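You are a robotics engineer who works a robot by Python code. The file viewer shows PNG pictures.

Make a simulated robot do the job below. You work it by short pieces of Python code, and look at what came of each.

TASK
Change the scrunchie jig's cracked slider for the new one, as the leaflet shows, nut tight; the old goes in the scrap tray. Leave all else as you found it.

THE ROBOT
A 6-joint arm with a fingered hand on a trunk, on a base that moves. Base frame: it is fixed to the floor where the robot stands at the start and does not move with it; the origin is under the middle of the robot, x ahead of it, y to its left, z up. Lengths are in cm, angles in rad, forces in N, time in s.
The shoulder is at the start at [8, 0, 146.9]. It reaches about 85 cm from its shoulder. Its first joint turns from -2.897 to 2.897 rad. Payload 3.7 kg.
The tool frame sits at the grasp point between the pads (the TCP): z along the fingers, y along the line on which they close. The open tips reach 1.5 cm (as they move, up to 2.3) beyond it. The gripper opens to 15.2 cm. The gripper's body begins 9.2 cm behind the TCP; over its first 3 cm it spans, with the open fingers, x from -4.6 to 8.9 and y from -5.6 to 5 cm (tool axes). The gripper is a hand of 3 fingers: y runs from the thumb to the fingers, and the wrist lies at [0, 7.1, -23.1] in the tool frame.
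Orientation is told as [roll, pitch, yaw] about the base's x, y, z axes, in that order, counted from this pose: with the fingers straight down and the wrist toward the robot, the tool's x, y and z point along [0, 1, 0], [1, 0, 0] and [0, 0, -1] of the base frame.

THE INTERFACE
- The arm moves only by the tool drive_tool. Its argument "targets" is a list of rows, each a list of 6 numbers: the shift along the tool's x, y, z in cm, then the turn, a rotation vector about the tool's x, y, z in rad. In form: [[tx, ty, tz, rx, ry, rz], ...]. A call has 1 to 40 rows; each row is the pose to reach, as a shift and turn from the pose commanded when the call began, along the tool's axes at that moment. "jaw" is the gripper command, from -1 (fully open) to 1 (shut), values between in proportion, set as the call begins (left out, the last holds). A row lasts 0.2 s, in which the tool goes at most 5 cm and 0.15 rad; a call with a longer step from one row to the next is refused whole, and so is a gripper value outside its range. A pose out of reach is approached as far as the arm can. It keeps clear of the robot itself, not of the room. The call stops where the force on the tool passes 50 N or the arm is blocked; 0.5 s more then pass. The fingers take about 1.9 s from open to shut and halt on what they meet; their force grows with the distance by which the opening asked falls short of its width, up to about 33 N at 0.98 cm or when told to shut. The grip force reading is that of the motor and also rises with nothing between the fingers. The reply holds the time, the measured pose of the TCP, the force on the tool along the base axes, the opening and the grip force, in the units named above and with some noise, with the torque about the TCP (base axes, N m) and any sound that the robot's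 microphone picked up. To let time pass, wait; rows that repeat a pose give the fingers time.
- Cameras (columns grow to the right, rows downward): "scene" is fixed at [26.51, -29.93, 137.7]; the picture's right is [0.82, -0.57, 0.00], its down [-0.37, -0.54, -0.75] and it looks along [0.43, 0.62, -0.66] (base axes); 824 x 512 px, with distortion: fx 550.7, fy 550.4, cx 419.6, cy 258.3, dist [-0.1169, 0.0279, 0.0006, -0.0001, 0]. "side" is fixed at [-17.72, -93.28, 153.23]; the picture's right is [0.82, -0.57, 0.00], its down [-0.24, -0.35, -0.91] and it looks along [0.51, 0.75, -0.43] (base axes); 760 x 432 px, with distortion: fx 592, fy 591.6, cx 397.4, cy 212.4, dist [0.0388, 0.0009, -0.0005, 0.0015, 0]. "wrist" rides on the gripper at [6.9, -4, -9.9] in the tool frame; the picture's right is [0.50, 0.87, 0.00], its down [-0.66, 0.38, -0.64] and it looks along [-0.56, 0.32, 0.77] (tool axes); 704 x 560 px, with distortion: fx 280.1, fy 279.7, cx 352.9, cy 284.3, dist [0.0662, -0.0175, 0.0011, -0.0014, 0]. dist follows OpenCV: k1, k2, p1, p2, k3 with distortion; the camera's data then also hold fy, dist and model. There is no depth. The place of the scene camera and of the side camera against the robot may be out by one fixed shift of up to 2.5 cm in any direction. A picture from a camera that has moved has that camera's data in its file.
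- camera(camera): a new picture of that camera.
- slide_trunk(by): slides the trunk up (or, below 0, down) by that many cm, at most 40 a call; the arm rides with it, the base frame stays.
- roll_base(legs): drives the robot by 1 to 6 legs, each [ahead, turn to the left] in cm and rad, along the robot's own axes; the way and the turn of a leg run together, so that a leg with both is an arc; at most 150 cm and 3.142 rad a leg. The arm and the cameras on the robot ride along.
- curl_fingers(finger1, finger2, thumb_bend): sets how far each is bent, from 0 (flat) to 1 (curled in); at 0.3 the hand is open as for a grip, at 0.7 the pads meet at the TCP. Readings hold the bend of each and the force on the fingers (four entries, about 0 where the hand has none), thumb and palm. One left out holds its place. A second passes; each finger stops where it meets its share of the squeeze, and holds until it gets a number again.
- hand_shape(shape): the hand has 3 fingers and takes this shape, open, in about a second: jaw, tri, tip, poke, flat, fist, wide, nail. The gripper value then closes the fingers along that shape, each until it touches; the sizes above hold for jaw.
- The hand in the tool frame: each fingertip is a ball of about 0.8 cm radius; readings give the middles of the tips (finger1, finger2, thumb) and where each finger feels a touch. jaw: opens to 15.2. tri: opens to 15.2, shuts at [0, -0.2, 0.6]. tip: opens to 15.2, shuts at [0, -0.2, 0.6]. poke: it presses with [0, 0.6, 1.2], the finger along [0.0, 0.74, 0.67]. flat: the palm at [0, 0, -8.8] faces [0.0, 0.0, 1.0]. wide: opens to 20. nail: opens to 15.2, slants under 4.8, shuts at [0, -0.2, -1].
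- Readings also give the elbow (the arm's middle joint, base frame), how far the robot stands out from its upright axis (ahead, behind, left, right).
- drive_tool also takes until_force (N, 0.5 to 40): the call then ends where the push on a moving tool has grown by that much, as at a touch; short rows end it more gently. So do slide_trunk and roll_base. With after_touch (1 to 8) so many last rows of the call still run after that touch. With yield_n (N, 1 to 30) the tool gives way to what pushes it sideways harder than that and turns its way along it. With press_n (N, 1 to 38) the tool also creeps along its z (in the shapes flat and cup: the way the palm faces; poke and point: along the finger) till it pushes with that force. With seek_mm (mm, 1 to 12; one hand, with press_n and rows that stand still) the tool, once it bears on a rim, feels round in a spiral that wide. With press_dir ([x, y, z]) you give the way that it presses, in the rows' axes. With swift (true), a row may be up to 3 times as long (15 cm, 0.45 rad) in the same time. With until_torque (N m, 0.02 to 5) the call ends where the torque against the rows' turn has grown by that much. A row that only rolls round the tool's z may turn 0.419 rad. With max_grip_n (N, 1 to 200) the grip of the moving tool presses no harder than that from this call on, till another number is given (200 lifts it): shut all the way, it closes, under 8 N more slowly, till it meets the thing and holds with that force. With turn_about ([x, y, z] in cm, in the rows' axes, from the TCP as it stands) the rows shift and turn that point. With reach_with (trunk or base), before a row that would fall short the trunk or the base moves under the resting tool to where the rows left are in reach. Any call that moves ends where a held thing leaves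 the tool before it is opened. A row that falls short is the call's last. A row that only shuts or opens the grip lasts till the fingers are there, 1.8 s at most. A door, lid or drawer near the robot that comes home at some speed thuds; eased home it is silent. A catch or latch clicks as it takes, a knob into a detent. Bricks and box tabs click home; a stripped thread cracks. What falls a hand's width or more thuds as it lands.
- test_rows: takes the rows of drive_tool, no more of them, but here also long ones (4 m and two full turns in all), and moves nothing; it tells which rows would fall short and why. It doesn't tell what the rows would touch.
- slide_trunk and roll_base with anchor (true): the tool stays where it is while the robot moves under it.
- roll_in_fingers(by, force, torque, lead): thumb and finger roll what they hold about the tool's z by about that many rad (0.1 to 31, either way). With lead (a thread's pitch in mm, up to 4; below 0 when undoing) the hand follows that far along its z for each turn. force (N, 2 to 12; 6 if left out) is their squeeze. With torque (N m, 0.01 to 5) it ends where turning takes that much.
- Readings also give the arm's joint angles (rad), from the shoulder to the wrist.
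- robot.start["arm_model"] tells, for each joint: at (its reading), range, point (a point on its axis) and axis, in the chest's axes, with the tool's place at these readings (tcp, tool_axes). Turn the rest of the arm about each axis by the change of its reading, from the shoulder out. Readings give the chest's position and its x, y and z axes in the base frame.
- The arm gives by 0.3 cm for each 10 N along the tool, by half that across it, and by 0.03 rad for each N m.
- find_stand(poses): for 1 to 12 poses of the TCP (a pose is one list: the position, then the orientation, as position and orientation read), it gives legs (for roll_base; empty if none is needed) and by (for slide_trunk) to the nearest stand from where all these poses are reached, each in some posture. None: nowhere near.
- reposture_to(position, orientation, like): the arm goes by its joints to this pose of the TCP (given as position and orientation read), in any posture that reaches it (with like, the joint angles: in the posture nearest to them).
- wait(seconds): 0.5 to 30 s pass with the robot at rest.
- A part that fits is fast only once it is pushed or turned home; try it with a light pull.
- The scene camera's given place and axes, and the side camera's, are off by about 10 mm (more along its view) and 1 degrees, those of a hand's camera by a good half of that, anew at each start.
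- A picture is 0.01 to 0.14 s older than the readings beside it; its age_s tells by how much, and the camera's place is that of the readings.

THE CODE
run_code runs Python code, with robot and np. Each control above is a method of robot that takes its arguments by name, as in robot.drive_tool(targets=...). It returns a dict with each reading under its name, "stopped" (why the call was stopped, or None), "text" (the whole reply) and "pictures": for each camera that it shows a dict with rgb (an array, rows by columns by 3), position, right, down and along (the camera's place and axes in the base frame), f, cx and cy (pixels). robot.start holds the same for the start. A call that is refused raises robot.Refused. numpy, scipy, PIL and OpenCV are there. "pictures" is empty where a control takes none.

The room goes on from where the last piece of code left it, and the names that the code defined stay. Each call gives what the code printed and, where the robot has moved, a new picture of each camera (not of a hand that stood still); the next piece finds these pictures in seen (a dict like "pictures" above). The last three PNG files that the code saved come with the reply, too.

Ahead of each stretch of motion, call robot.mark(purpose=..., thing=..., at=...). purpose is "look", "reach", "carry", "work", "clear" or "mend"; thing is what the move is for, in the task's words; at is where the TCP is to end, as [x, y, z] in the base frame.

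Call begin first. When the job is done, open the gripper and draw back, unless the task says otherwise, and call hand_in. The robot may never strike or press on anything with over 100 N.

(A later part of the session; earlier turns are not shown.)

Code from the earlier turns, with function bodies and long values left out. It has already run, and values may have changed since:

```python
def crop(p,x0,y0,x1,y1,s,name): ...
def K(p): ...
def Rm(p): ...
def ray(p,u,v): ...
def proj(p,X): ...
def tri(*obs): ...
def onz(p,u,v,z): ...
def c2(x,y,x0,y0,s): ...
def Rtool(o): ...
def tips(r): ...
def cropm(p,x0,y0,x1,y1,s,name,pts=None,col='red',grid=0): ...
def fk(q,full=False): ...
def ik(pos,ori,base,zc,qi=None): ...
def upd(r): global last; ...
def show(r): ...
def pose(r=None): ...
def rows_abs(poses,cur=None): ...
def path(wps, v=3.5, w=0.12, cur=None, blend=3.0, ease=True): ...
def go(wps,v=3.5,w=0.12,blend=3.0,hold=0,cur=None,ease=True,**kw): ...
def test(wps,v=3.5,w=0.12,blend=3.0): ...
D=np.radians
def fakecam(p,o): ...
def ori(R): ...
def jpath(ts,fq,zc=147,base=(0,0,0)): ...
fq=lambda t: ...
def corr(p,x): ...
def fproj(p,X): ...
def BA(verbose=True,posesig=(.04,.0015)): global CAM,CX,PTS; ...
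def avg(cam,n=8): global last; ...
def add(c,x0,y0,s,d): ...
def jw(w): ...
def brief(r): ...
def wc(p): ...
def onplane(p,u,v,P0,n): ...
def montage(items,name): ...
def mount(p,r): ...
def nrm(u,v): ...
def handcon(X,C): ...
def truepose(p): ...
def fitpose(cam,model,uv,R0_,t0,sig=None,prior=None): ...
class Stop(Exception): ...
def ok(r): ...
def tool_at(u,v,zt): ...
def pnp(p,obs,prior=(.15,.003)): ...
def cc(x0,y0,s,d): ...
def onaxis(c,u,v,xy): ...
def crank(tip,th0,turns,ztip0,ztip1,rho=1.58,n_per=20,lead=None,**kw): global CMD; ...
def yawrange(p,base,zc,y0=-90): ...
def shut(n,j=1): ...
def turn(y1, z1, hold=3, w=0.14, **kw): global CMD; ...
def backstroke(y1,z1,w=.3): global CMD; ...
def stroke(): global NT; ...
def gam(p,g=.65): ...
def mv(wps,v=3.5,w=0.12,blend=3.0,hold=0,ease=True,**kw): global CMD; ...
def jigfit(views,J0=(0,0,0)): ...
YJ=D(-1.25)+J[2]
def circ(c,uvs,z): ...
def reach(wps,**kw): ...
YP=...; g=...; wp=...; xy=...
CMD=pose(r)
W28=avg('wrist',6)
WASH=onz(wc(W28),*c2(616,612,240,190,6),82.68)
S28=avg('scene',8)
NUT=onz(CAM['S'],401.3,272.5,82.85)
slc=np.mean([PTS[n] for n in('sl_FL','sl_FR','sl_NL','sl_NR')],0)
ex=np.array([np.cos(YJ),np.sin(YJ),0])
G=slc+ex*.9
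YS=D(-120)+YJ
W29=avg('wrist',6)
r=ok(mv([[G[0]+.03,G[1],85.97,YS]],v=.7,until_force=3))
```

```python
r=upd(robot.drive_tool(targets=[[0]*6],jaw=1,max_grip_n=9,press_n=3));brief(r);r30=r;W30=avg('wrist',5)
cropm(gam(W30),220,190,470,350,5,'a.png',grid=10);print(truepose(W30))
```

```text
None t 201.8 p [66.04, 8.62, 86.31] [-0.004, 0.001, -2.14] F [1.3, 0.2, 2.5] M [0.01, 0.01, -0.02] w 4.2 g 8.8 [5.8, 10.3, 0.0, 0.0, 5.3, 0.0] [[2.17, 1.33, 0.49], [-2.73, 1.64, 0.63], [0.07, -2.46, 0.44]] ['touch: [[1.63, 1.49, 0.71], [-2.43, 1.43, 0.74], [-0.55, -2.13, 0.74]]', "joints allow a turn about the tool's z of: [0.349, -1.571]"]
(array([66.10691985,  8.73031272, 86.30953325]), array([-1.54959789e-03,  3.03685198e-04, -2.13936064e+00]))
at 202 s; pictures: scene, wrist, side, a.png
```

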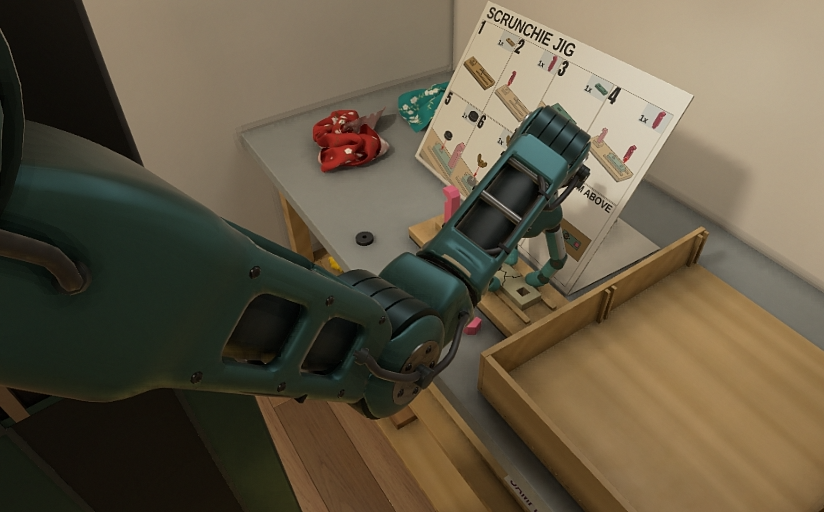

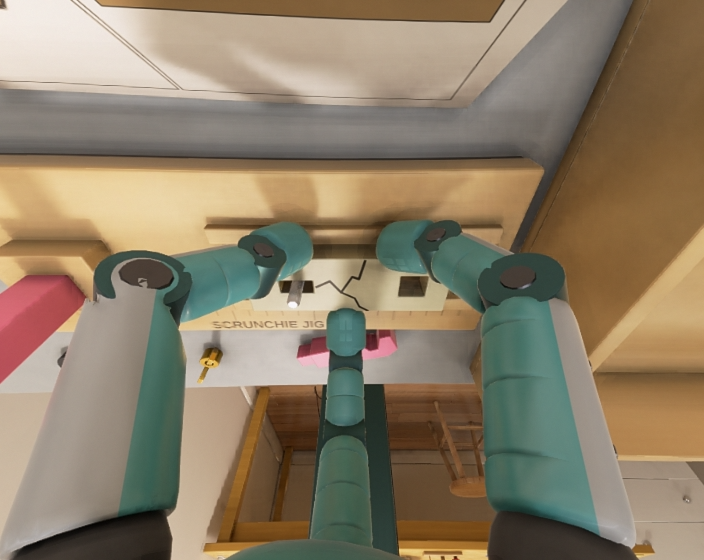

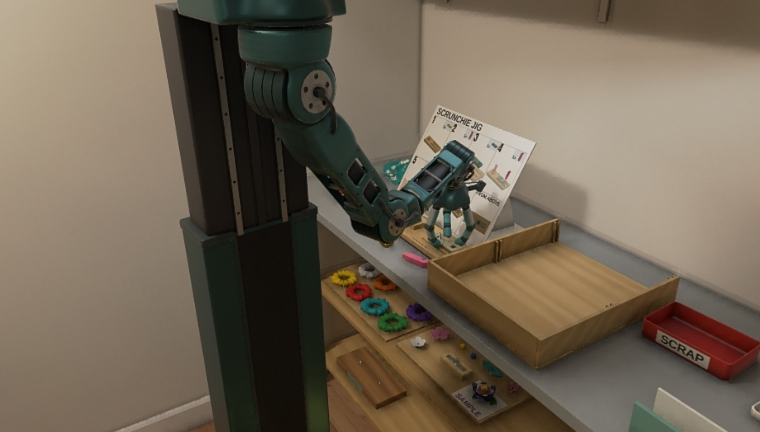

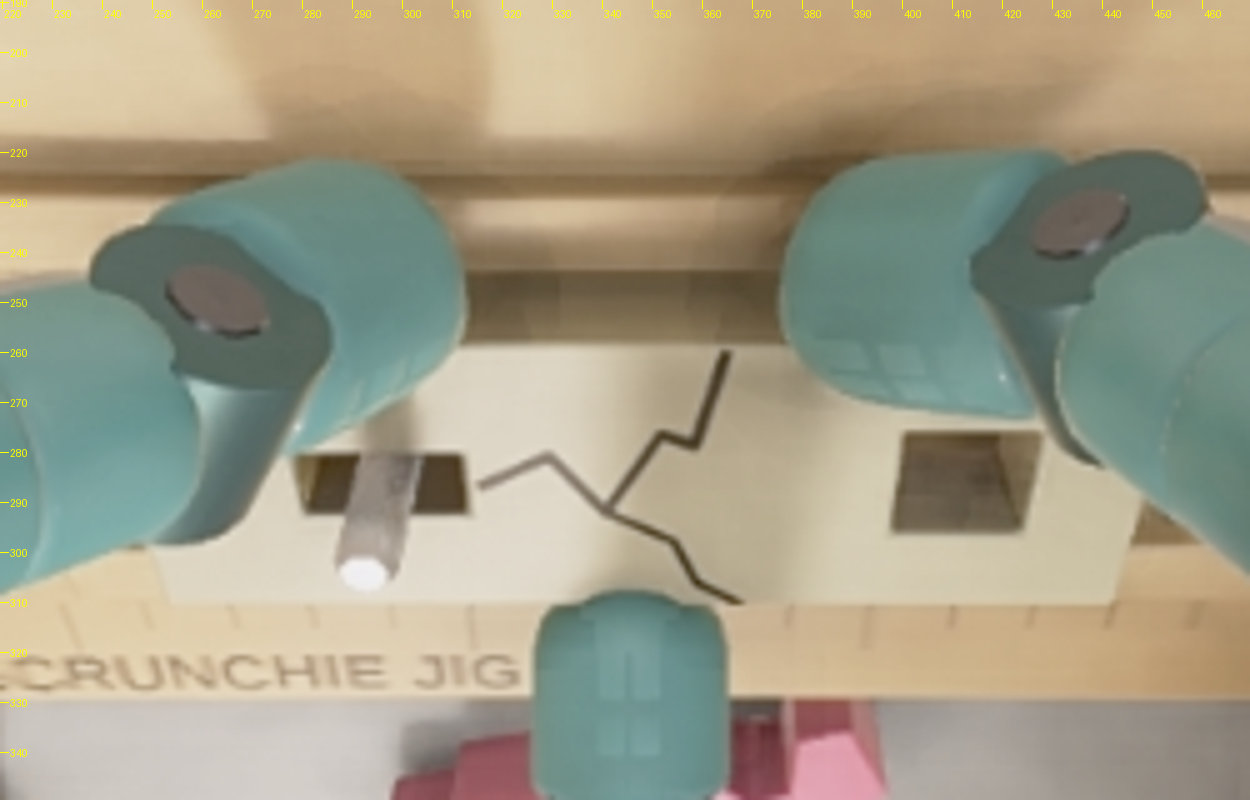

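```python
CMD=(np.array([66.06,8.6,86.25]),np.array([0,0,YS]))
robot.mark(purpose='carry',thing='cracked slider',at=[81,-47,84.5])
r=ok(mv([[66.06,8.6,90.2,YS]],v=.7,until_force=7));r31=r
W31=avg('wrist',6);montage([(W30,220,170,470,340,3),(W31,220,170,470,340,3)],'a.png')
```

```text
None t 203.9 p [65.97, 8.66, 90.2] [-0.004, 0.001, -2.14] F [-0.5, -0.2, -1.5] M [0.02, -0.01, -0.01] w 4.09 g 9.2 [6.0, 9.0, 0.0, 0.0, 3.4, 0.1] [[2.01, 1.17, 0.37], [-2.73, 1.64, 0.63], [0.02, -2.22, 0.36]] ['touch: [[1.63, 1.51, 1.31], [-2.35, 1.32, 0.75], [-0.55, -2.19, 1.36]]', "joints allow a turn about the tool's z of: [0.349, -1.396]"]
at 204 s; pictures: scene, wrist, side, t.png, a.png
```

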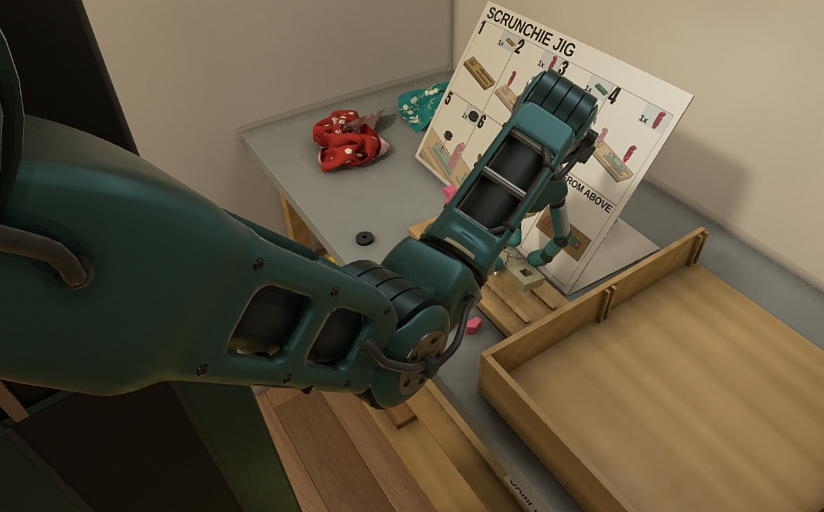

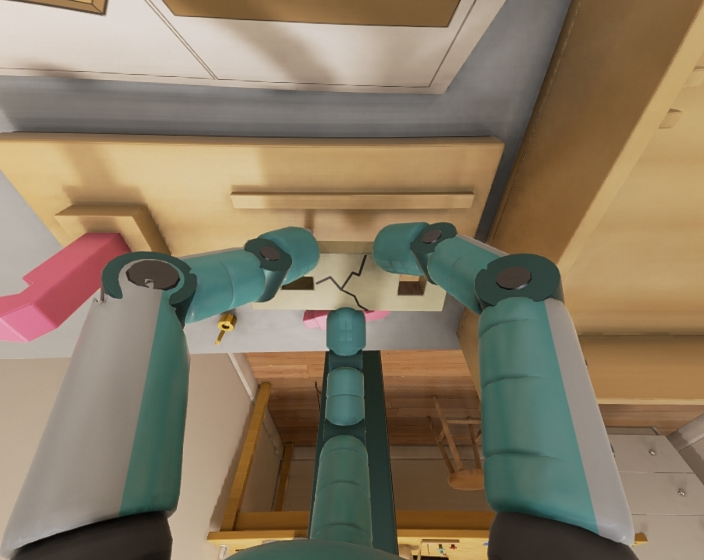

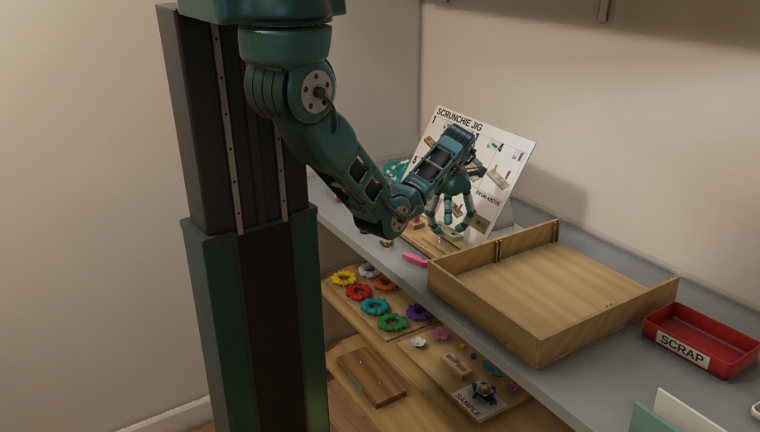

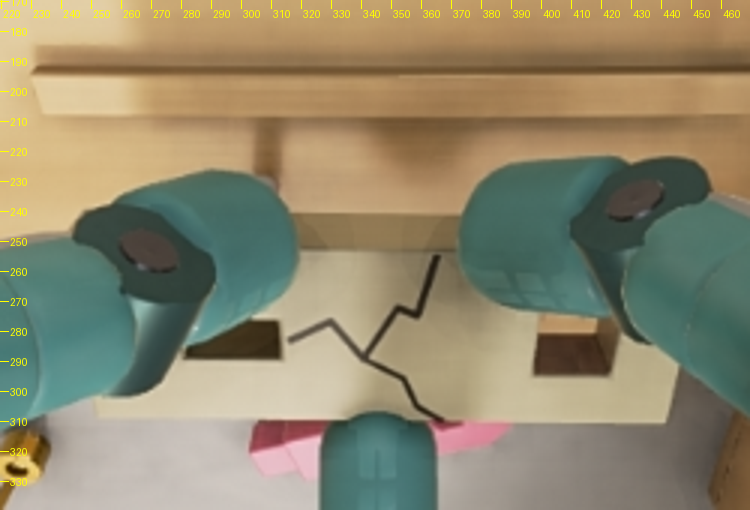

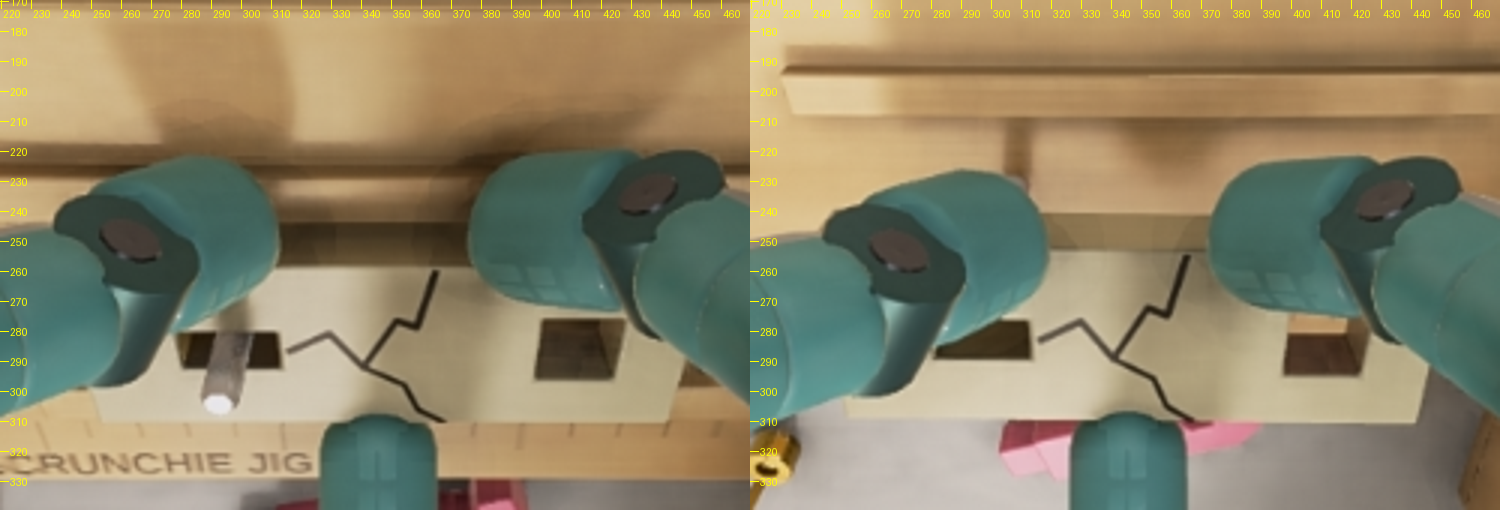

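```python
robot.mark(purpose='mend',thing='cracked slider',at=[66,-12.5,84.8])
r=ok(mv([[66.06,7.5,92.7,YS],[66,-10.5,92.7,YS],[66,-12.5,90,YS],[66,-12.5,86.2,YS]],v=2.2,blend=1.8))
r=mv([[66,-12.5,83.8,YS]],v=.3,ease=False,until_force=2.5);brief(r);r32=r
W32=avg('wrist',5);cropm(gam(W32),220,190,470,350,5,'a.png',grid=10);print(truepose(W32))
```

```text
None t 207.2 p [65.94, -12.43, 85.88] [-0.004, 0.001, -2.14] F [-0.4, -0.7, -0.3] M [-0.01, -0.04, -0.01] w 4.08 g 9.5 [5.9, 9.0, 0.0, 0.0, 3.3, 0.0] [[2.01, 1.17, 0.37], [-2.73, 1.64, 0.63], [0.02, -2.22, 0.36]] ['touch: [[1.55, 1.48, 1.25], [-2.33, 1.3, 0.68], [-0.49, -2.33, 1.23]]', "joints allow a turn about the tool's z of: [0.873, -0.873]"]
stopped in row 5: the force on the tool changed by as much as was asked; the commanded pose now lies on the row's line, as far along as the tool got t 208.6 p [66.04, -12.51, 85.2] [-0.004, 0.001, -2.14] F [0.2, 0.3, -0.4] M [0.0, -0.02, -0.02] w 4.1 g 8.6 [6.4, 10.1, 0.0, 0.0, 4.1, 0.1] [[2.01, 1.17, 0.37], [-2.73, 1.64, 0.63], [-0.01, -2.2, 0.32]] ['touch: [[1.57, 1.46, 1.27], [-2.33, 1.32, 0.65], [-0.49, -2.2, 1.37]]', "joints allow a turn about the tool's z of: [0.873, -0.873]", "stopped in row 5: the force on the tool changed by as much as was asked; the commanded pose now lies on the row's line, as far along as the tool got"]
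(array([ 65.82472682, -12.3368232 ,  85.18987107]), array([-3.50687572e-03,  1.12295615e-03, -2.13880928e+00]))
at 209 s; pictures: scene, wrist, side, a.png
```

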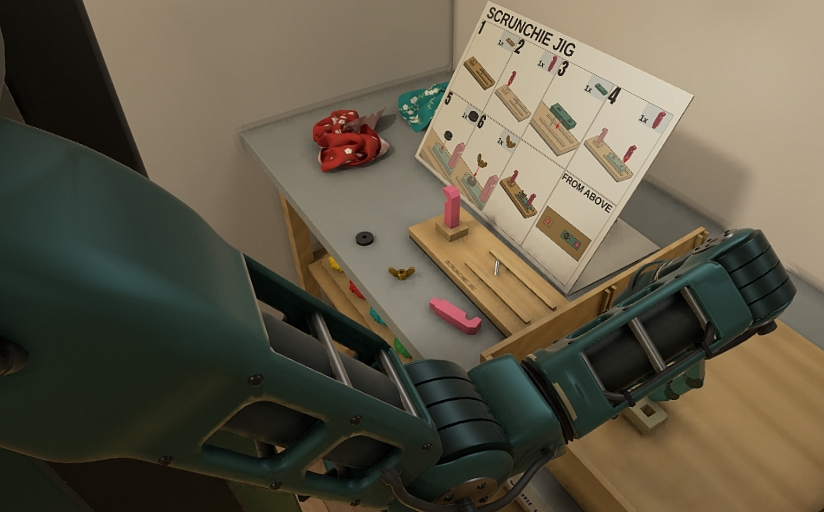

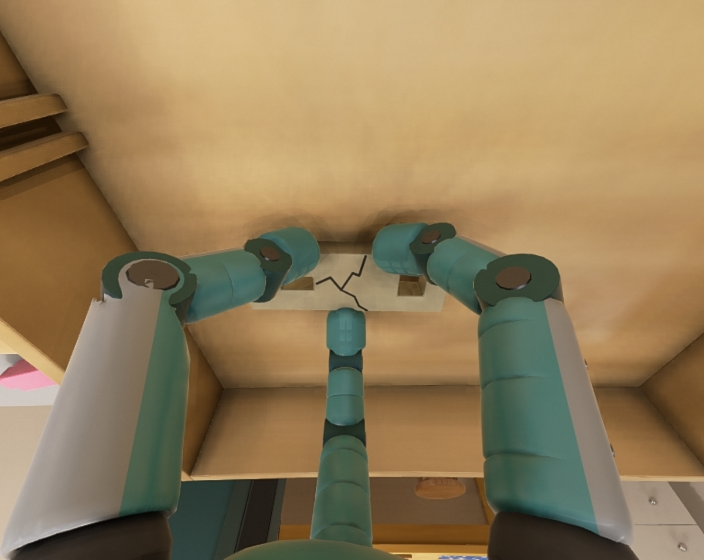

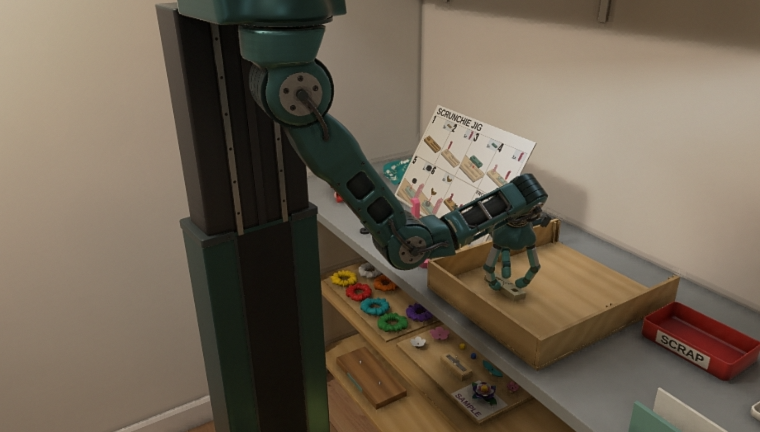

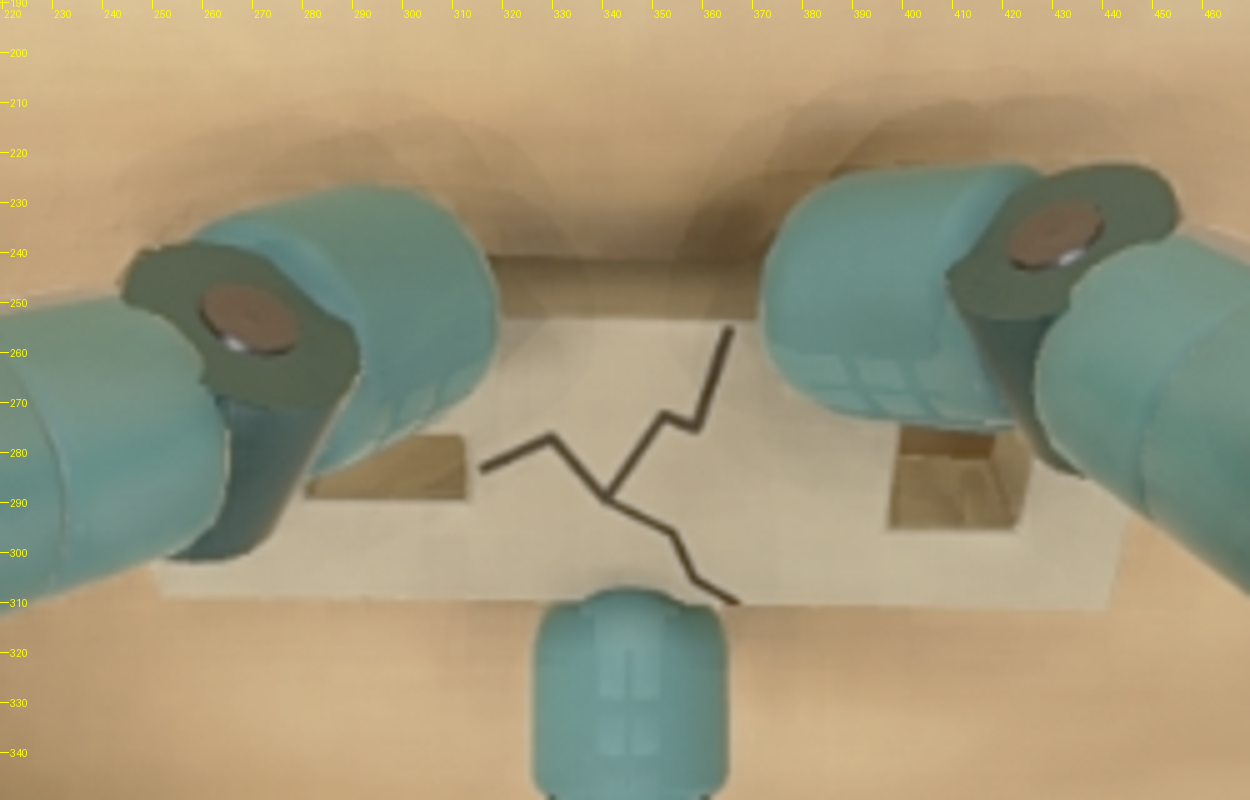

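```python
CMD=(np.array([66,-12.5,85.2]),np.array([0,0,YS]))
r=ok(upd(robot.drive_tool(targets=[[0]*6],jaw=jw(6.4))))
r=mv([[66,-12.5,84.15,YS]],v=.3,until_force=2.5);brief(r)
r=ok(shut(9));r33=r
W33=avg('wrist',5);cropm(gam(W33),220,190,470,350,5,'a.png',grid=10)
S33=avg('scene',8);cropm(S33,380,180,570,345,7,'b.png',grid=10)
```

```text
None t 209.5 p [65.98, -12.39, 85.32] [-0.004, 0.001, -2.14] F [0.6, 0.0, -0.3] M [-0.02, 0.02, -0.02] w 6.46 g 0.0 [0.1, 0.0, 0.0, 0.1, 0.1, 0.0] [[3.53, 1.99, 0.65], [-3.5, 2.01, 0.61], [0.02, -4.07, 0.54]] ['mean force: [-0.03, 0.06, 0.11]', "joints allow a turn about the tool's z of: [0.873, -0.873]"]
stopped in row 5: the force on the tool changed by as much as was asked; the commanded pose now lies on the row's line, as far along as the tool got t 211.4 p [65.92, -12.32, 84.51] [-0.002, 0.001, -2.14] F [0.2, 1.0, 1.4] M [-0.03, 0.01, 0.01] w 6.42 g 0.2 [1.4, 0.1, 0.0, 0.0, 0.0, 0.0] [[3.53, 1.99, 0.65], [-3.5, 2.01, 0.61], [0.02, -4.07, 0.54]] ['touch: [[3.54, 1.78, 1.67], -, -]', "joints allow a turn about the tool's z of: [0.873, -1.047]", "stopped in row 5: the force on the tool changed by as much as was asked; the commanded pose now lies on the row's line, as far along as the tool got"]
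None t 212.7 p [65.99, -12.45, 84.43] [0.0, 0.0, -2.139] F [0.6, -1.7, 3.5] M [-0.13, -0.06, -0.05] w 4.33 g 4.3 [3.7, 0.6, 0.0, 0.0, 0.0, 0.0] [[2.4, 1.43, 0.72], [-3.01, 1.67, 0.63], [0.03, -3.09, 0.64]] ['mean force: [0.48, -0.42, 2.25]', 'touch: [[2.13, 1.4, 1.52], [-2.42, 1.41, 0.54], -]', "joints allow a turn about the tool's z of: [0.873, -1.047]"]
at 213 s; pictures: scene, wrist, side, a.png, b.png
```

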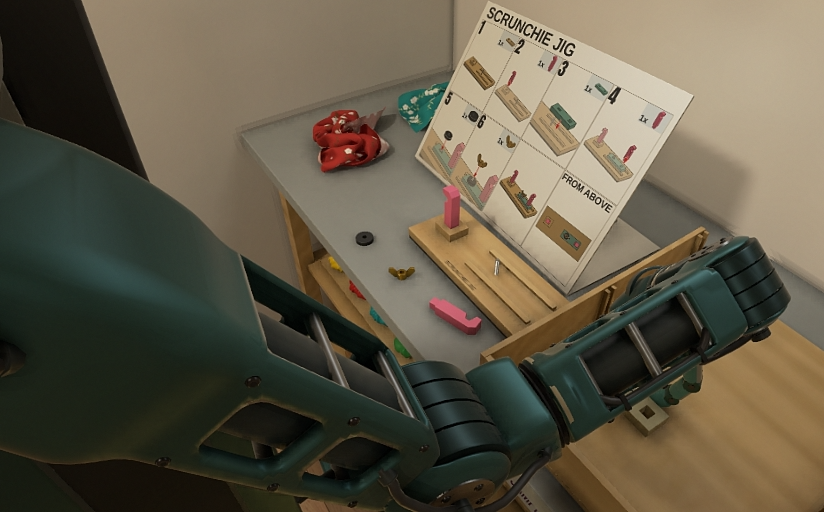

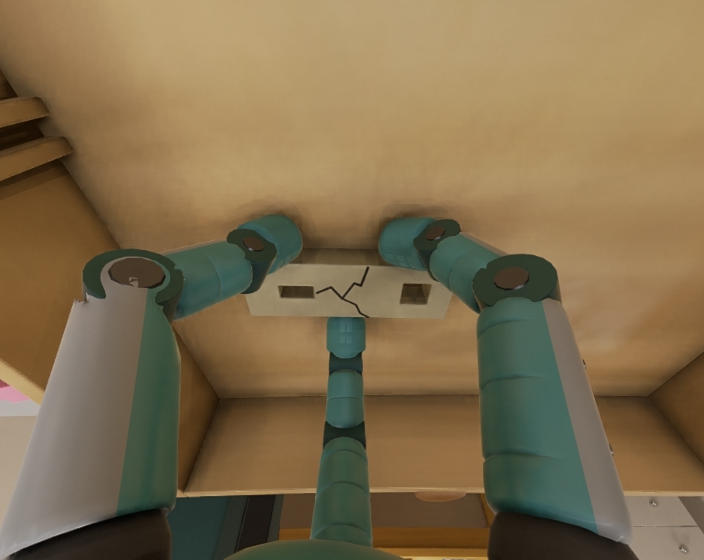

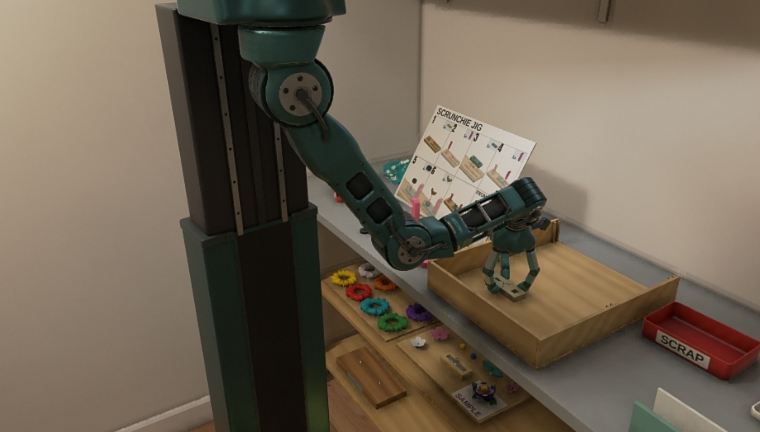

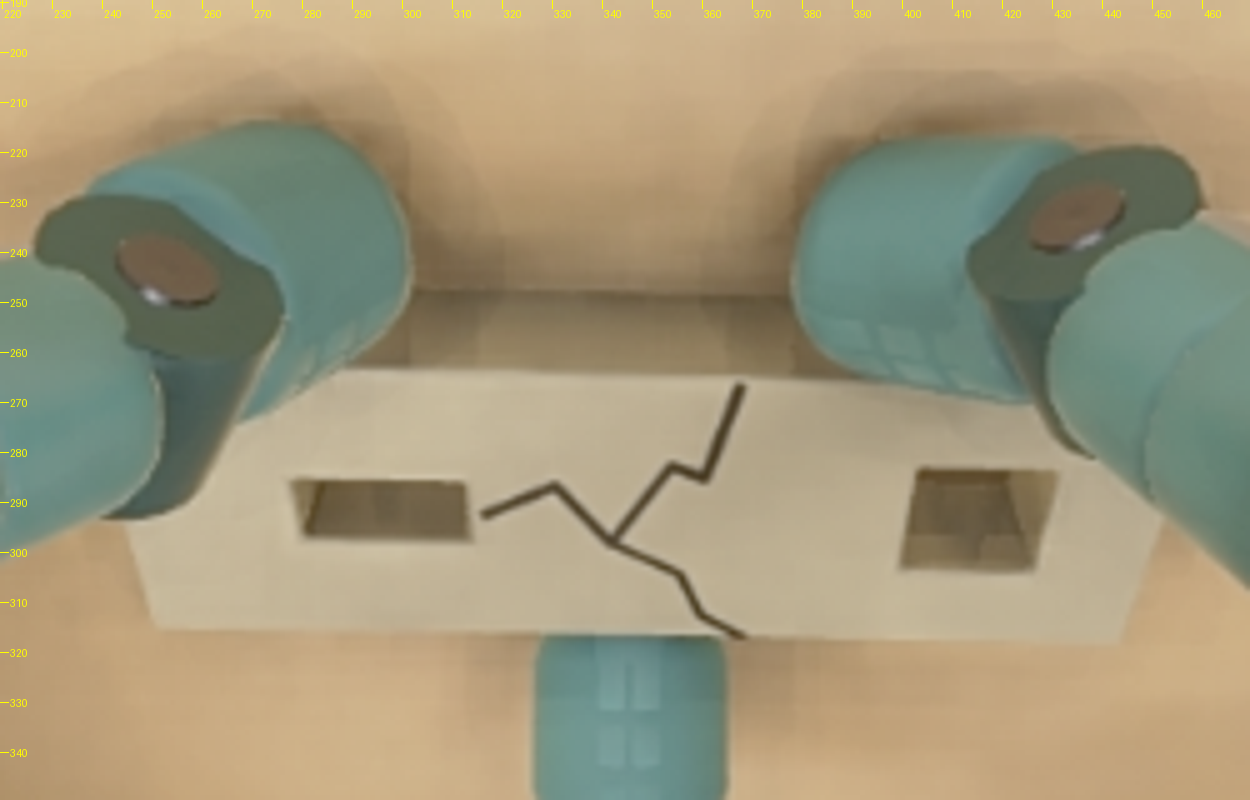

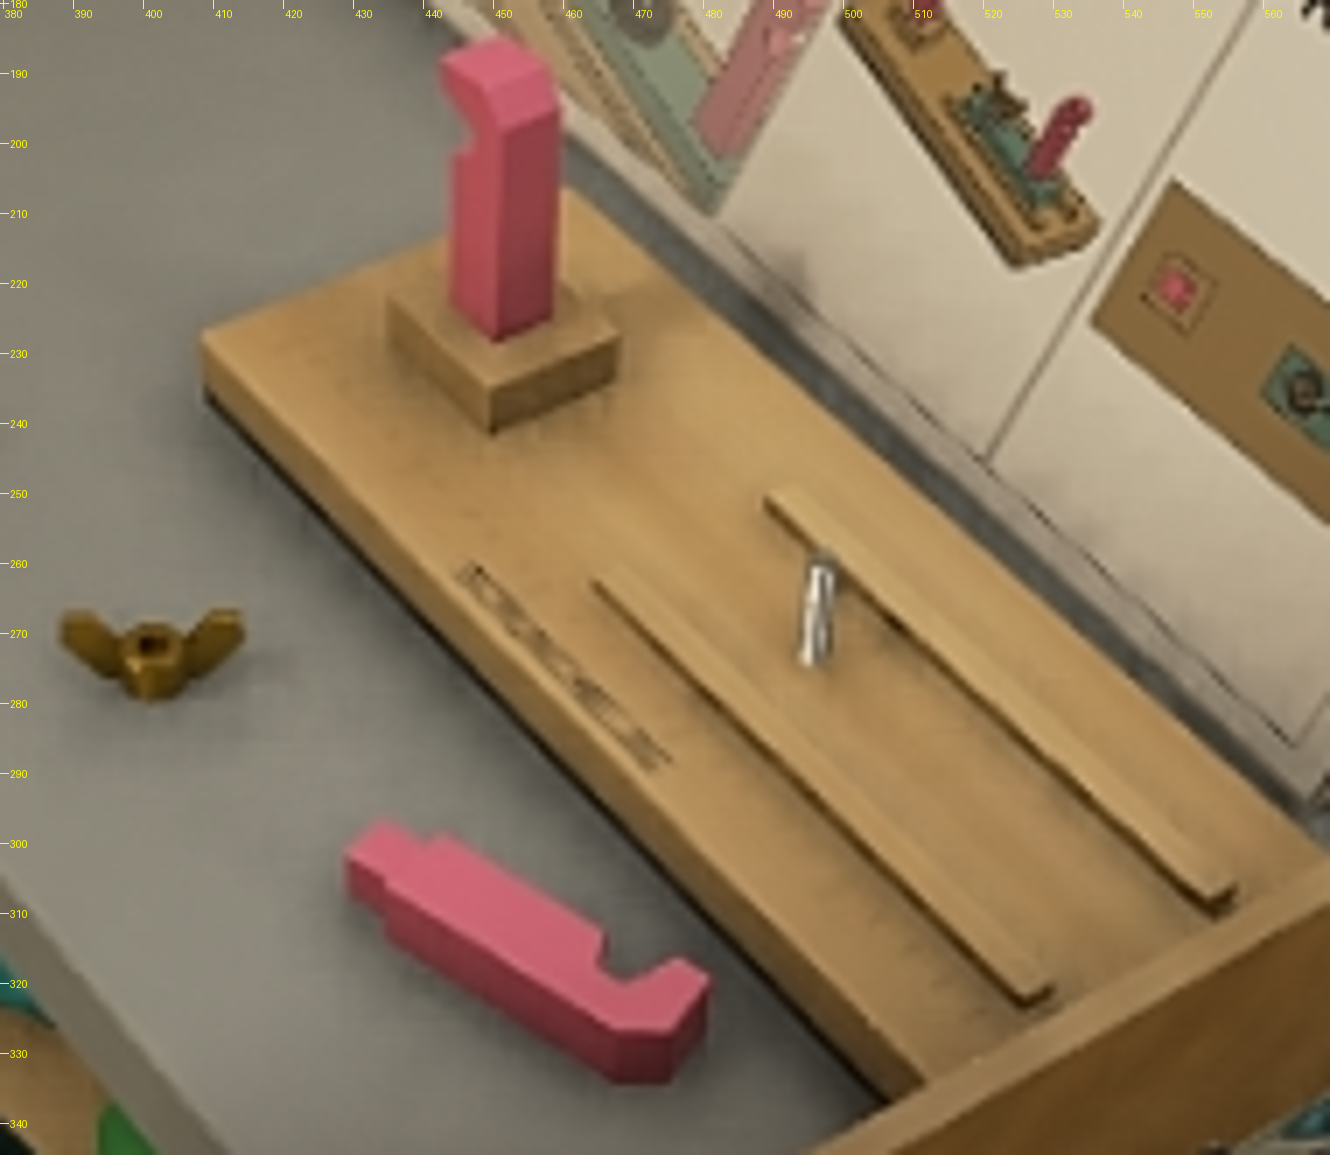

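```python
r=ok(upd(robot.drive_tool(targets=[[0,0,-.15,0,0,0]]*5,jaw=1,max_grip_n=9)));r33=r
CMD=(np.array([65.99,-12.45,84.6]),np.array([0,0,YS]))
W33=avg('wrist',5);cropm(gam(W33),220,190,470,350,5,'a.png',grid=10)
```

```text
None t 213.9 p [65.91, -12.48, 84.41] [-0.001, 0.0, -2.14] F [-0.2, -0.2, -0.5] M [0.02, 0.0, 0.0] w 4.13 g 9.3 [5.7, 9.1, 0.0, 0.0, 3.5, 0.1] [[1.94, 1.09, 0.57], [-3.01, 1.67, 0.63], [0.01, -2.28, 0.42]] ['mean force: [0.06, 0.19, -0.44]', 'touch: [[1.37, 1.39, 0.52], [-2.53, 1.4, 0.54], [-0.58, -2.03, 0.39]]', "joints allow a turn about the tool's z of: [0.873, -1.047]"]
at 214 s; pictures: scene, wrist, side, a.png
```

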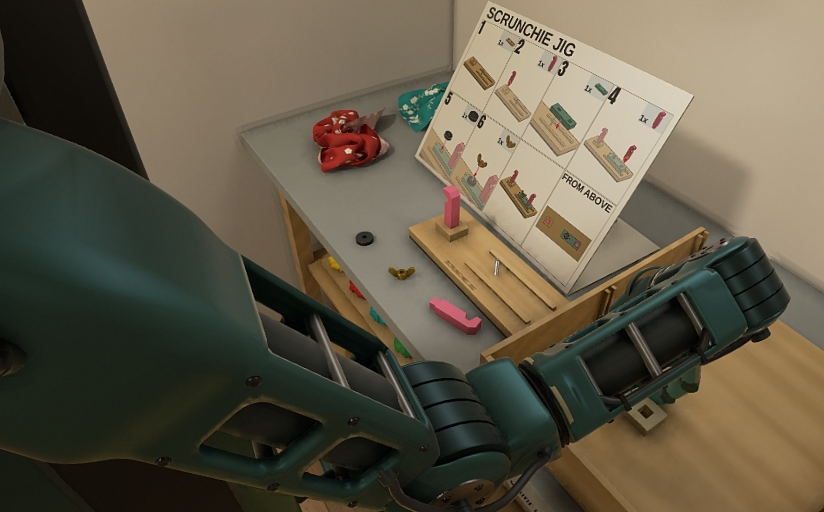

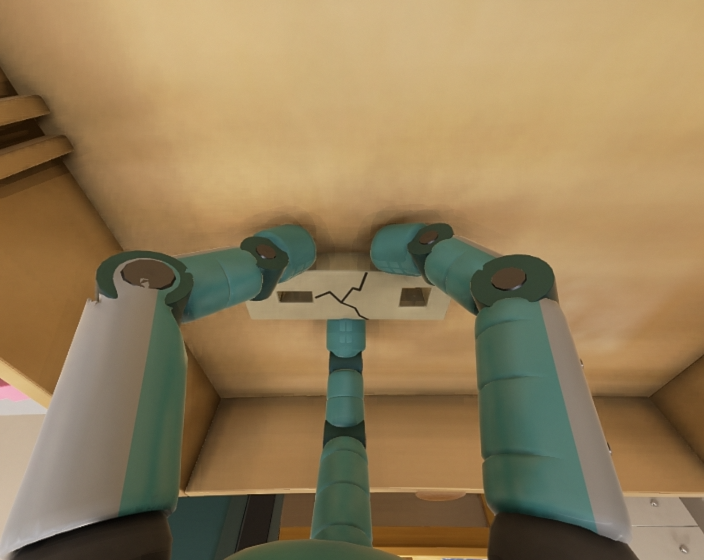

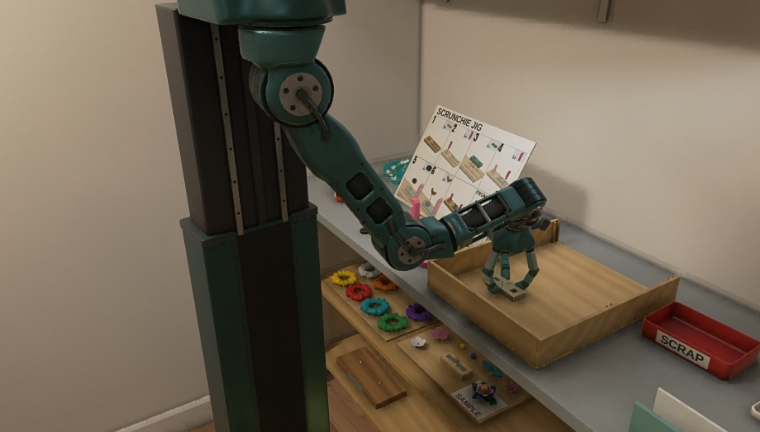

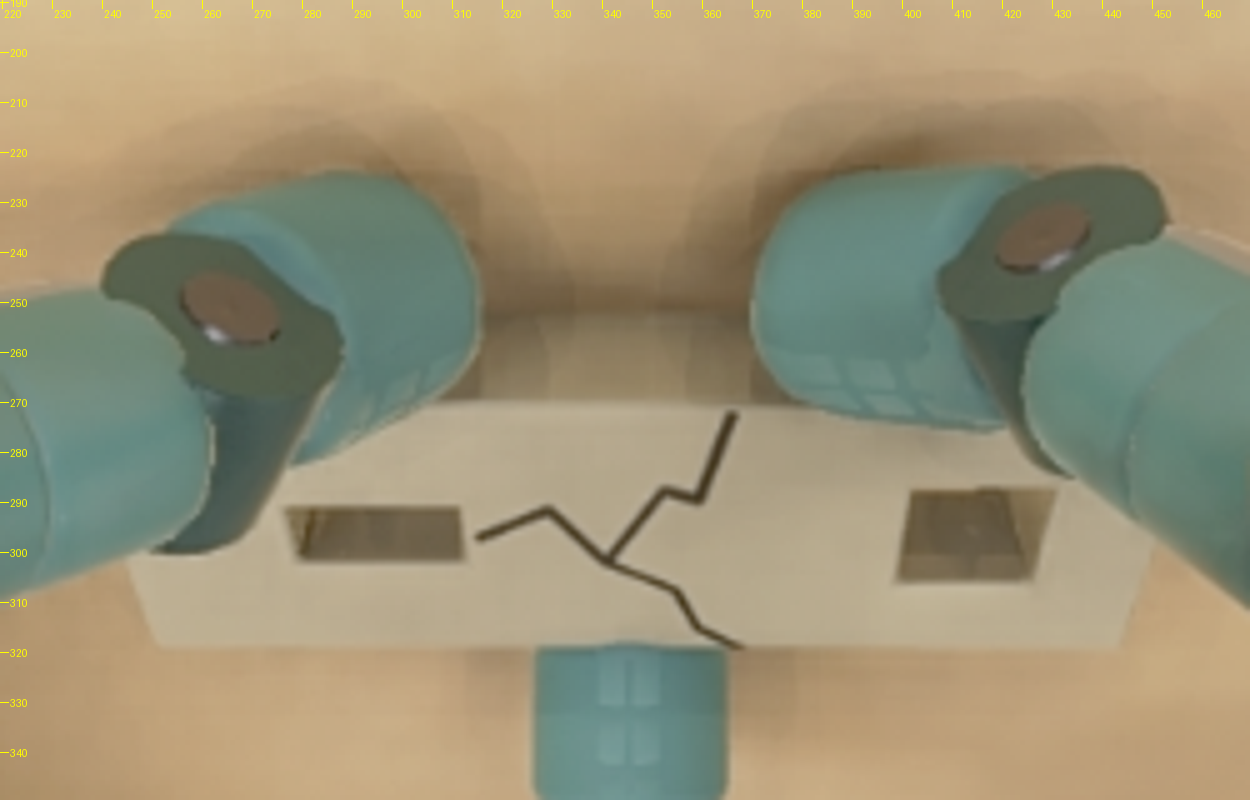

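```python
for b in [(20.8,-43,-1.5),(21.4,-51,-1.5)]:
    print(b,[(zc,[ik([82.7,-46.8,z],[0,0,D(-121)],b,zc)[0][3] for z in (84,90)],ik([82.7,-46.8,84],[0,0,D(-121)],b,zc)[1]) for zc in (127,124,121,118)])
robot.mark(purpose='carry',thing='cracked slider',at=[82.7,-46.8,84])
r=ok(mv([[66,-12.3,90,YS],[72,-8,99,YS]],v=3,blend=3))
r=ok(upd(robot.roll_base(legs=[[40,0]])));show(r);r34=r;CMD=pose(r)
W34=avg('wrist',5)
```

```text
(20.8, -43, -1.5) [(127, [np.float64(0.24), np.float64(0.66)], 0.25), (124, [np.float64(0.51), np.float64(0.75)], 0.0), (121, [np.float64(0.66), np.float64(0.81)], 0.0), (118, [np.float64(0.75), np.float64(0.85)], 0.0)]
(21.4, -51, -1.5) [(127, [np.float64(0.24), np.float64(0.7)], 0.05), (124, [np.float64(0.57), np.float64(0.79)], 0.0), (121, [np.float64(0.7), np.float64(0.84)], 0.0), (118, [np.float64(0.79), np.float64(0.88)], 0.0)]
None t 216.0 p [71.89, -7.99, 99.07] [-0.001, 0.0, -2.14] F [-0.2, 0.2, 0.2] M [-0.02, -0.03, 0.02] w 4.13 g 9.1 [5.7, 9.0, 0.0, 0.1, 3.5, 0.0] [[1.94, 1.09, 0.57], [-3.01, 1.67, 0.63], [0.01, -2.28, 0.42]] ['touch: [[1.4, 1.39, 0.5], [-2.51, 1.43, 0.62], [-0.47, -1.95, 0.37]]', "joints allow a turn about the tool's z of: [0.698, -0.698]"]
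None t 218.6 p [74.76, -47.92, 98.91] [-0.001, -0.002, -2.138] F [0.2, 0.3, 0.2] M [-0.01, -0.02, 0.0] w 4.13 g 9.1 [5.6, 9.1, 0.1, 0.0, 3.4, 0.0] [[1.94, 1.09, 0.57], [-3.01, 1.67, 0.63], [0.01, -2.28, 0.42]] ['touch: [[1.43, 1.37, 0.57], [-2.56, 1.38, 0.6], [-0.45, -2.02, 0.46]]']
{'stopped': None, 'clock': 218.6, 'position': [74.76, -47.92, 98.91], 'orientation': [-0.001, -0.002, -2.138], 'contact_force': [0.2, 0.3, 0.2], 'moment': [-0.01, -0.02, 0.0], 'grip_width': 4.13, 'finger_force': 9.1, 'finger forces': [5.6, 9.1, 0.1, 0.0, 3.4, 0.0], 'fingertips': [[1.94, 1.09, 0.57], [-3.01, 1.67, 0.63], [0.01, -2.28, 0.42]], 'joint angles': [-1.433, 0.75, 0.0, 1.401, 0.609, -1.735, 2.307], 'robot x, y, heading': [21.04, -42.68, -1.497], 'chest position': [21.01, -42.67, 133.2]}
at 219 s; pictures: scene, wrist, side
```

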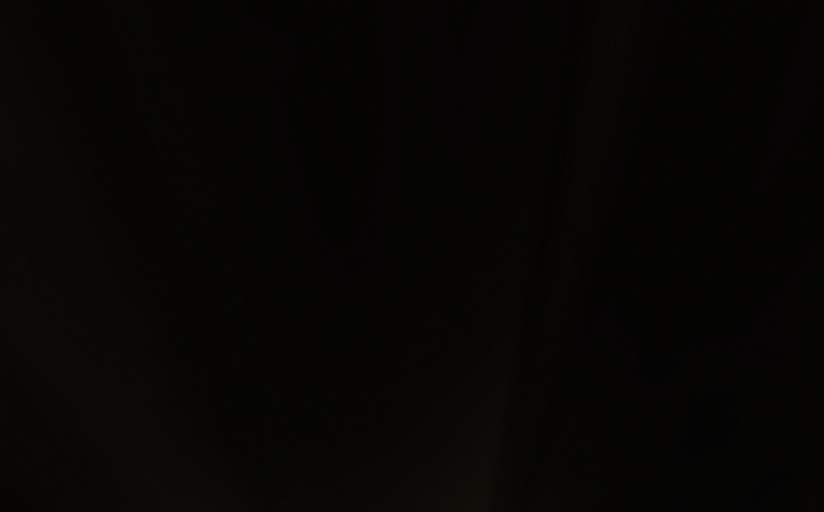

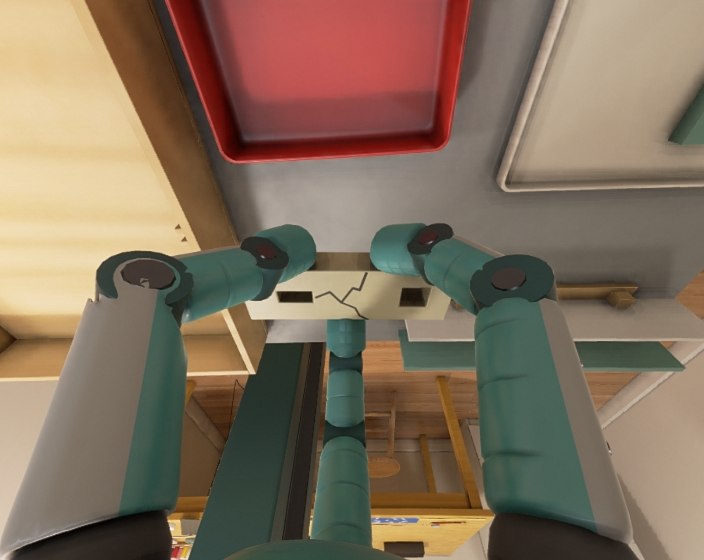

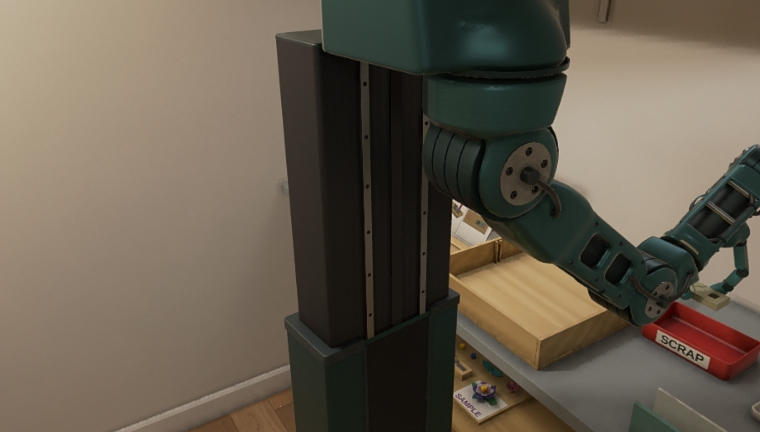

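```python
c=wc(W34)
print('rim',[onz(c,u,v,85.6) for u,v in [(228,163),(340,157),(447,150),(166,0),(470,0),(217,145),(451,135)]])
print('floor',[onz(c,u,v,82.2) for u,v in [(240,142),(432,132)]])
print('dish',[onz(c,u,v,83.1) for u,v in [(503,190),(700,186),(552,0)]],'new',[onz(c,u,v,83.5) for u,v in [(680,144),(670,137)]])
print('cards',tri((CAM['D'],659,387.5),(c,408,341)),tri((CAM['D'],636,401.5),(c,404,367)))
r=ok(mv([[82.5,-46.8,99,D(-121.5)]],v=3))
W35=avg('wrist',4)
r=ok(upd(robot.slide_trunk(by=-10)));CMD=(CMD[0]-[0,0,10],CMD[1]);r36=r;print(r['elbow'])
W36=avg('wrist',4);cropm(wc(W35),0,0,704,420,2,'a.png',grid=20)
```

```text
rim [array([ 76.23, -38.63,  85.6 ]), array([ 76.4 , -47.32,  85.6 ]), array([ 76.52, -55.47,  85.6 ]), array([ 84.89, -38.19,  85.6 ]), array([ 84.28, -55.29,  85.6 ]), array([ 77.5 , -38.26,  85.6 ]), array([ 77.52, -55.57,  85.6 ])]
floor [array([ 76.88, -38.76,  82.2 ]), array([ 77.02, -54.99,  82.2 ])]
dish [array([ 72.1 , -61.94,  83.1 ]), array([ 71.48, -78.98,  83.1 ]), array([ 84.15, -61.13,  83.1 ])] new [array([ 75.27, -74.44,  83.5 ]), array([ 75.84, -73.32,  83.5 ])]
cards (array([ 57.67, -53.86,  88.77]), [0.18, 0.18]) (array([ 52.29, -53.78,  88.56]), [0.11, 0.11])
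None t 220.1 p [82.59, -46.96, 99.08] [-0.003, 0.003, -2.122] F [0.7, 0.2, -1.1] M [-0.02, -0.02, 0.0] w 4.13 g 9.1 [5.5, 9.1, 0.0, 0.1, 3.4, 0.0] [[1.94, 1.09, 0.57], [-3.01, 1.67, 0.63], [0.01, -2.28, 0.42]] ['touch: [[1.4, 1.4, 0.51], [-2.61, 1.42, 0.6], [-0.5, -1.96, 0.4]]', "joints allow a turn about the tool's z of: [0.698, -0.349]"]
None t 221.9 p [82.59, -46.87, 89.18] [-0.003, 0.003, -2.122] F [-0.5, -0.1, -0.3] M [0.03, -0.03, -0.02] w 4.14 g 9.1 [5.6, 9.2, 0.0, 0.0, 3.5, 0.0] [[1.94, 1.09, 0.57], [-3.01, 1.67, 0.63], [0.01, -2.28, 0.42]] ['touch: [[1.51, 1.44, 0.49], [-2.49, 1.41, 0.54], [-0.43, -2.0, 0.35]]']
[52.55, -51.88, 108.63]
at 222 s; pictures: scene, wrist, side, a.png
```

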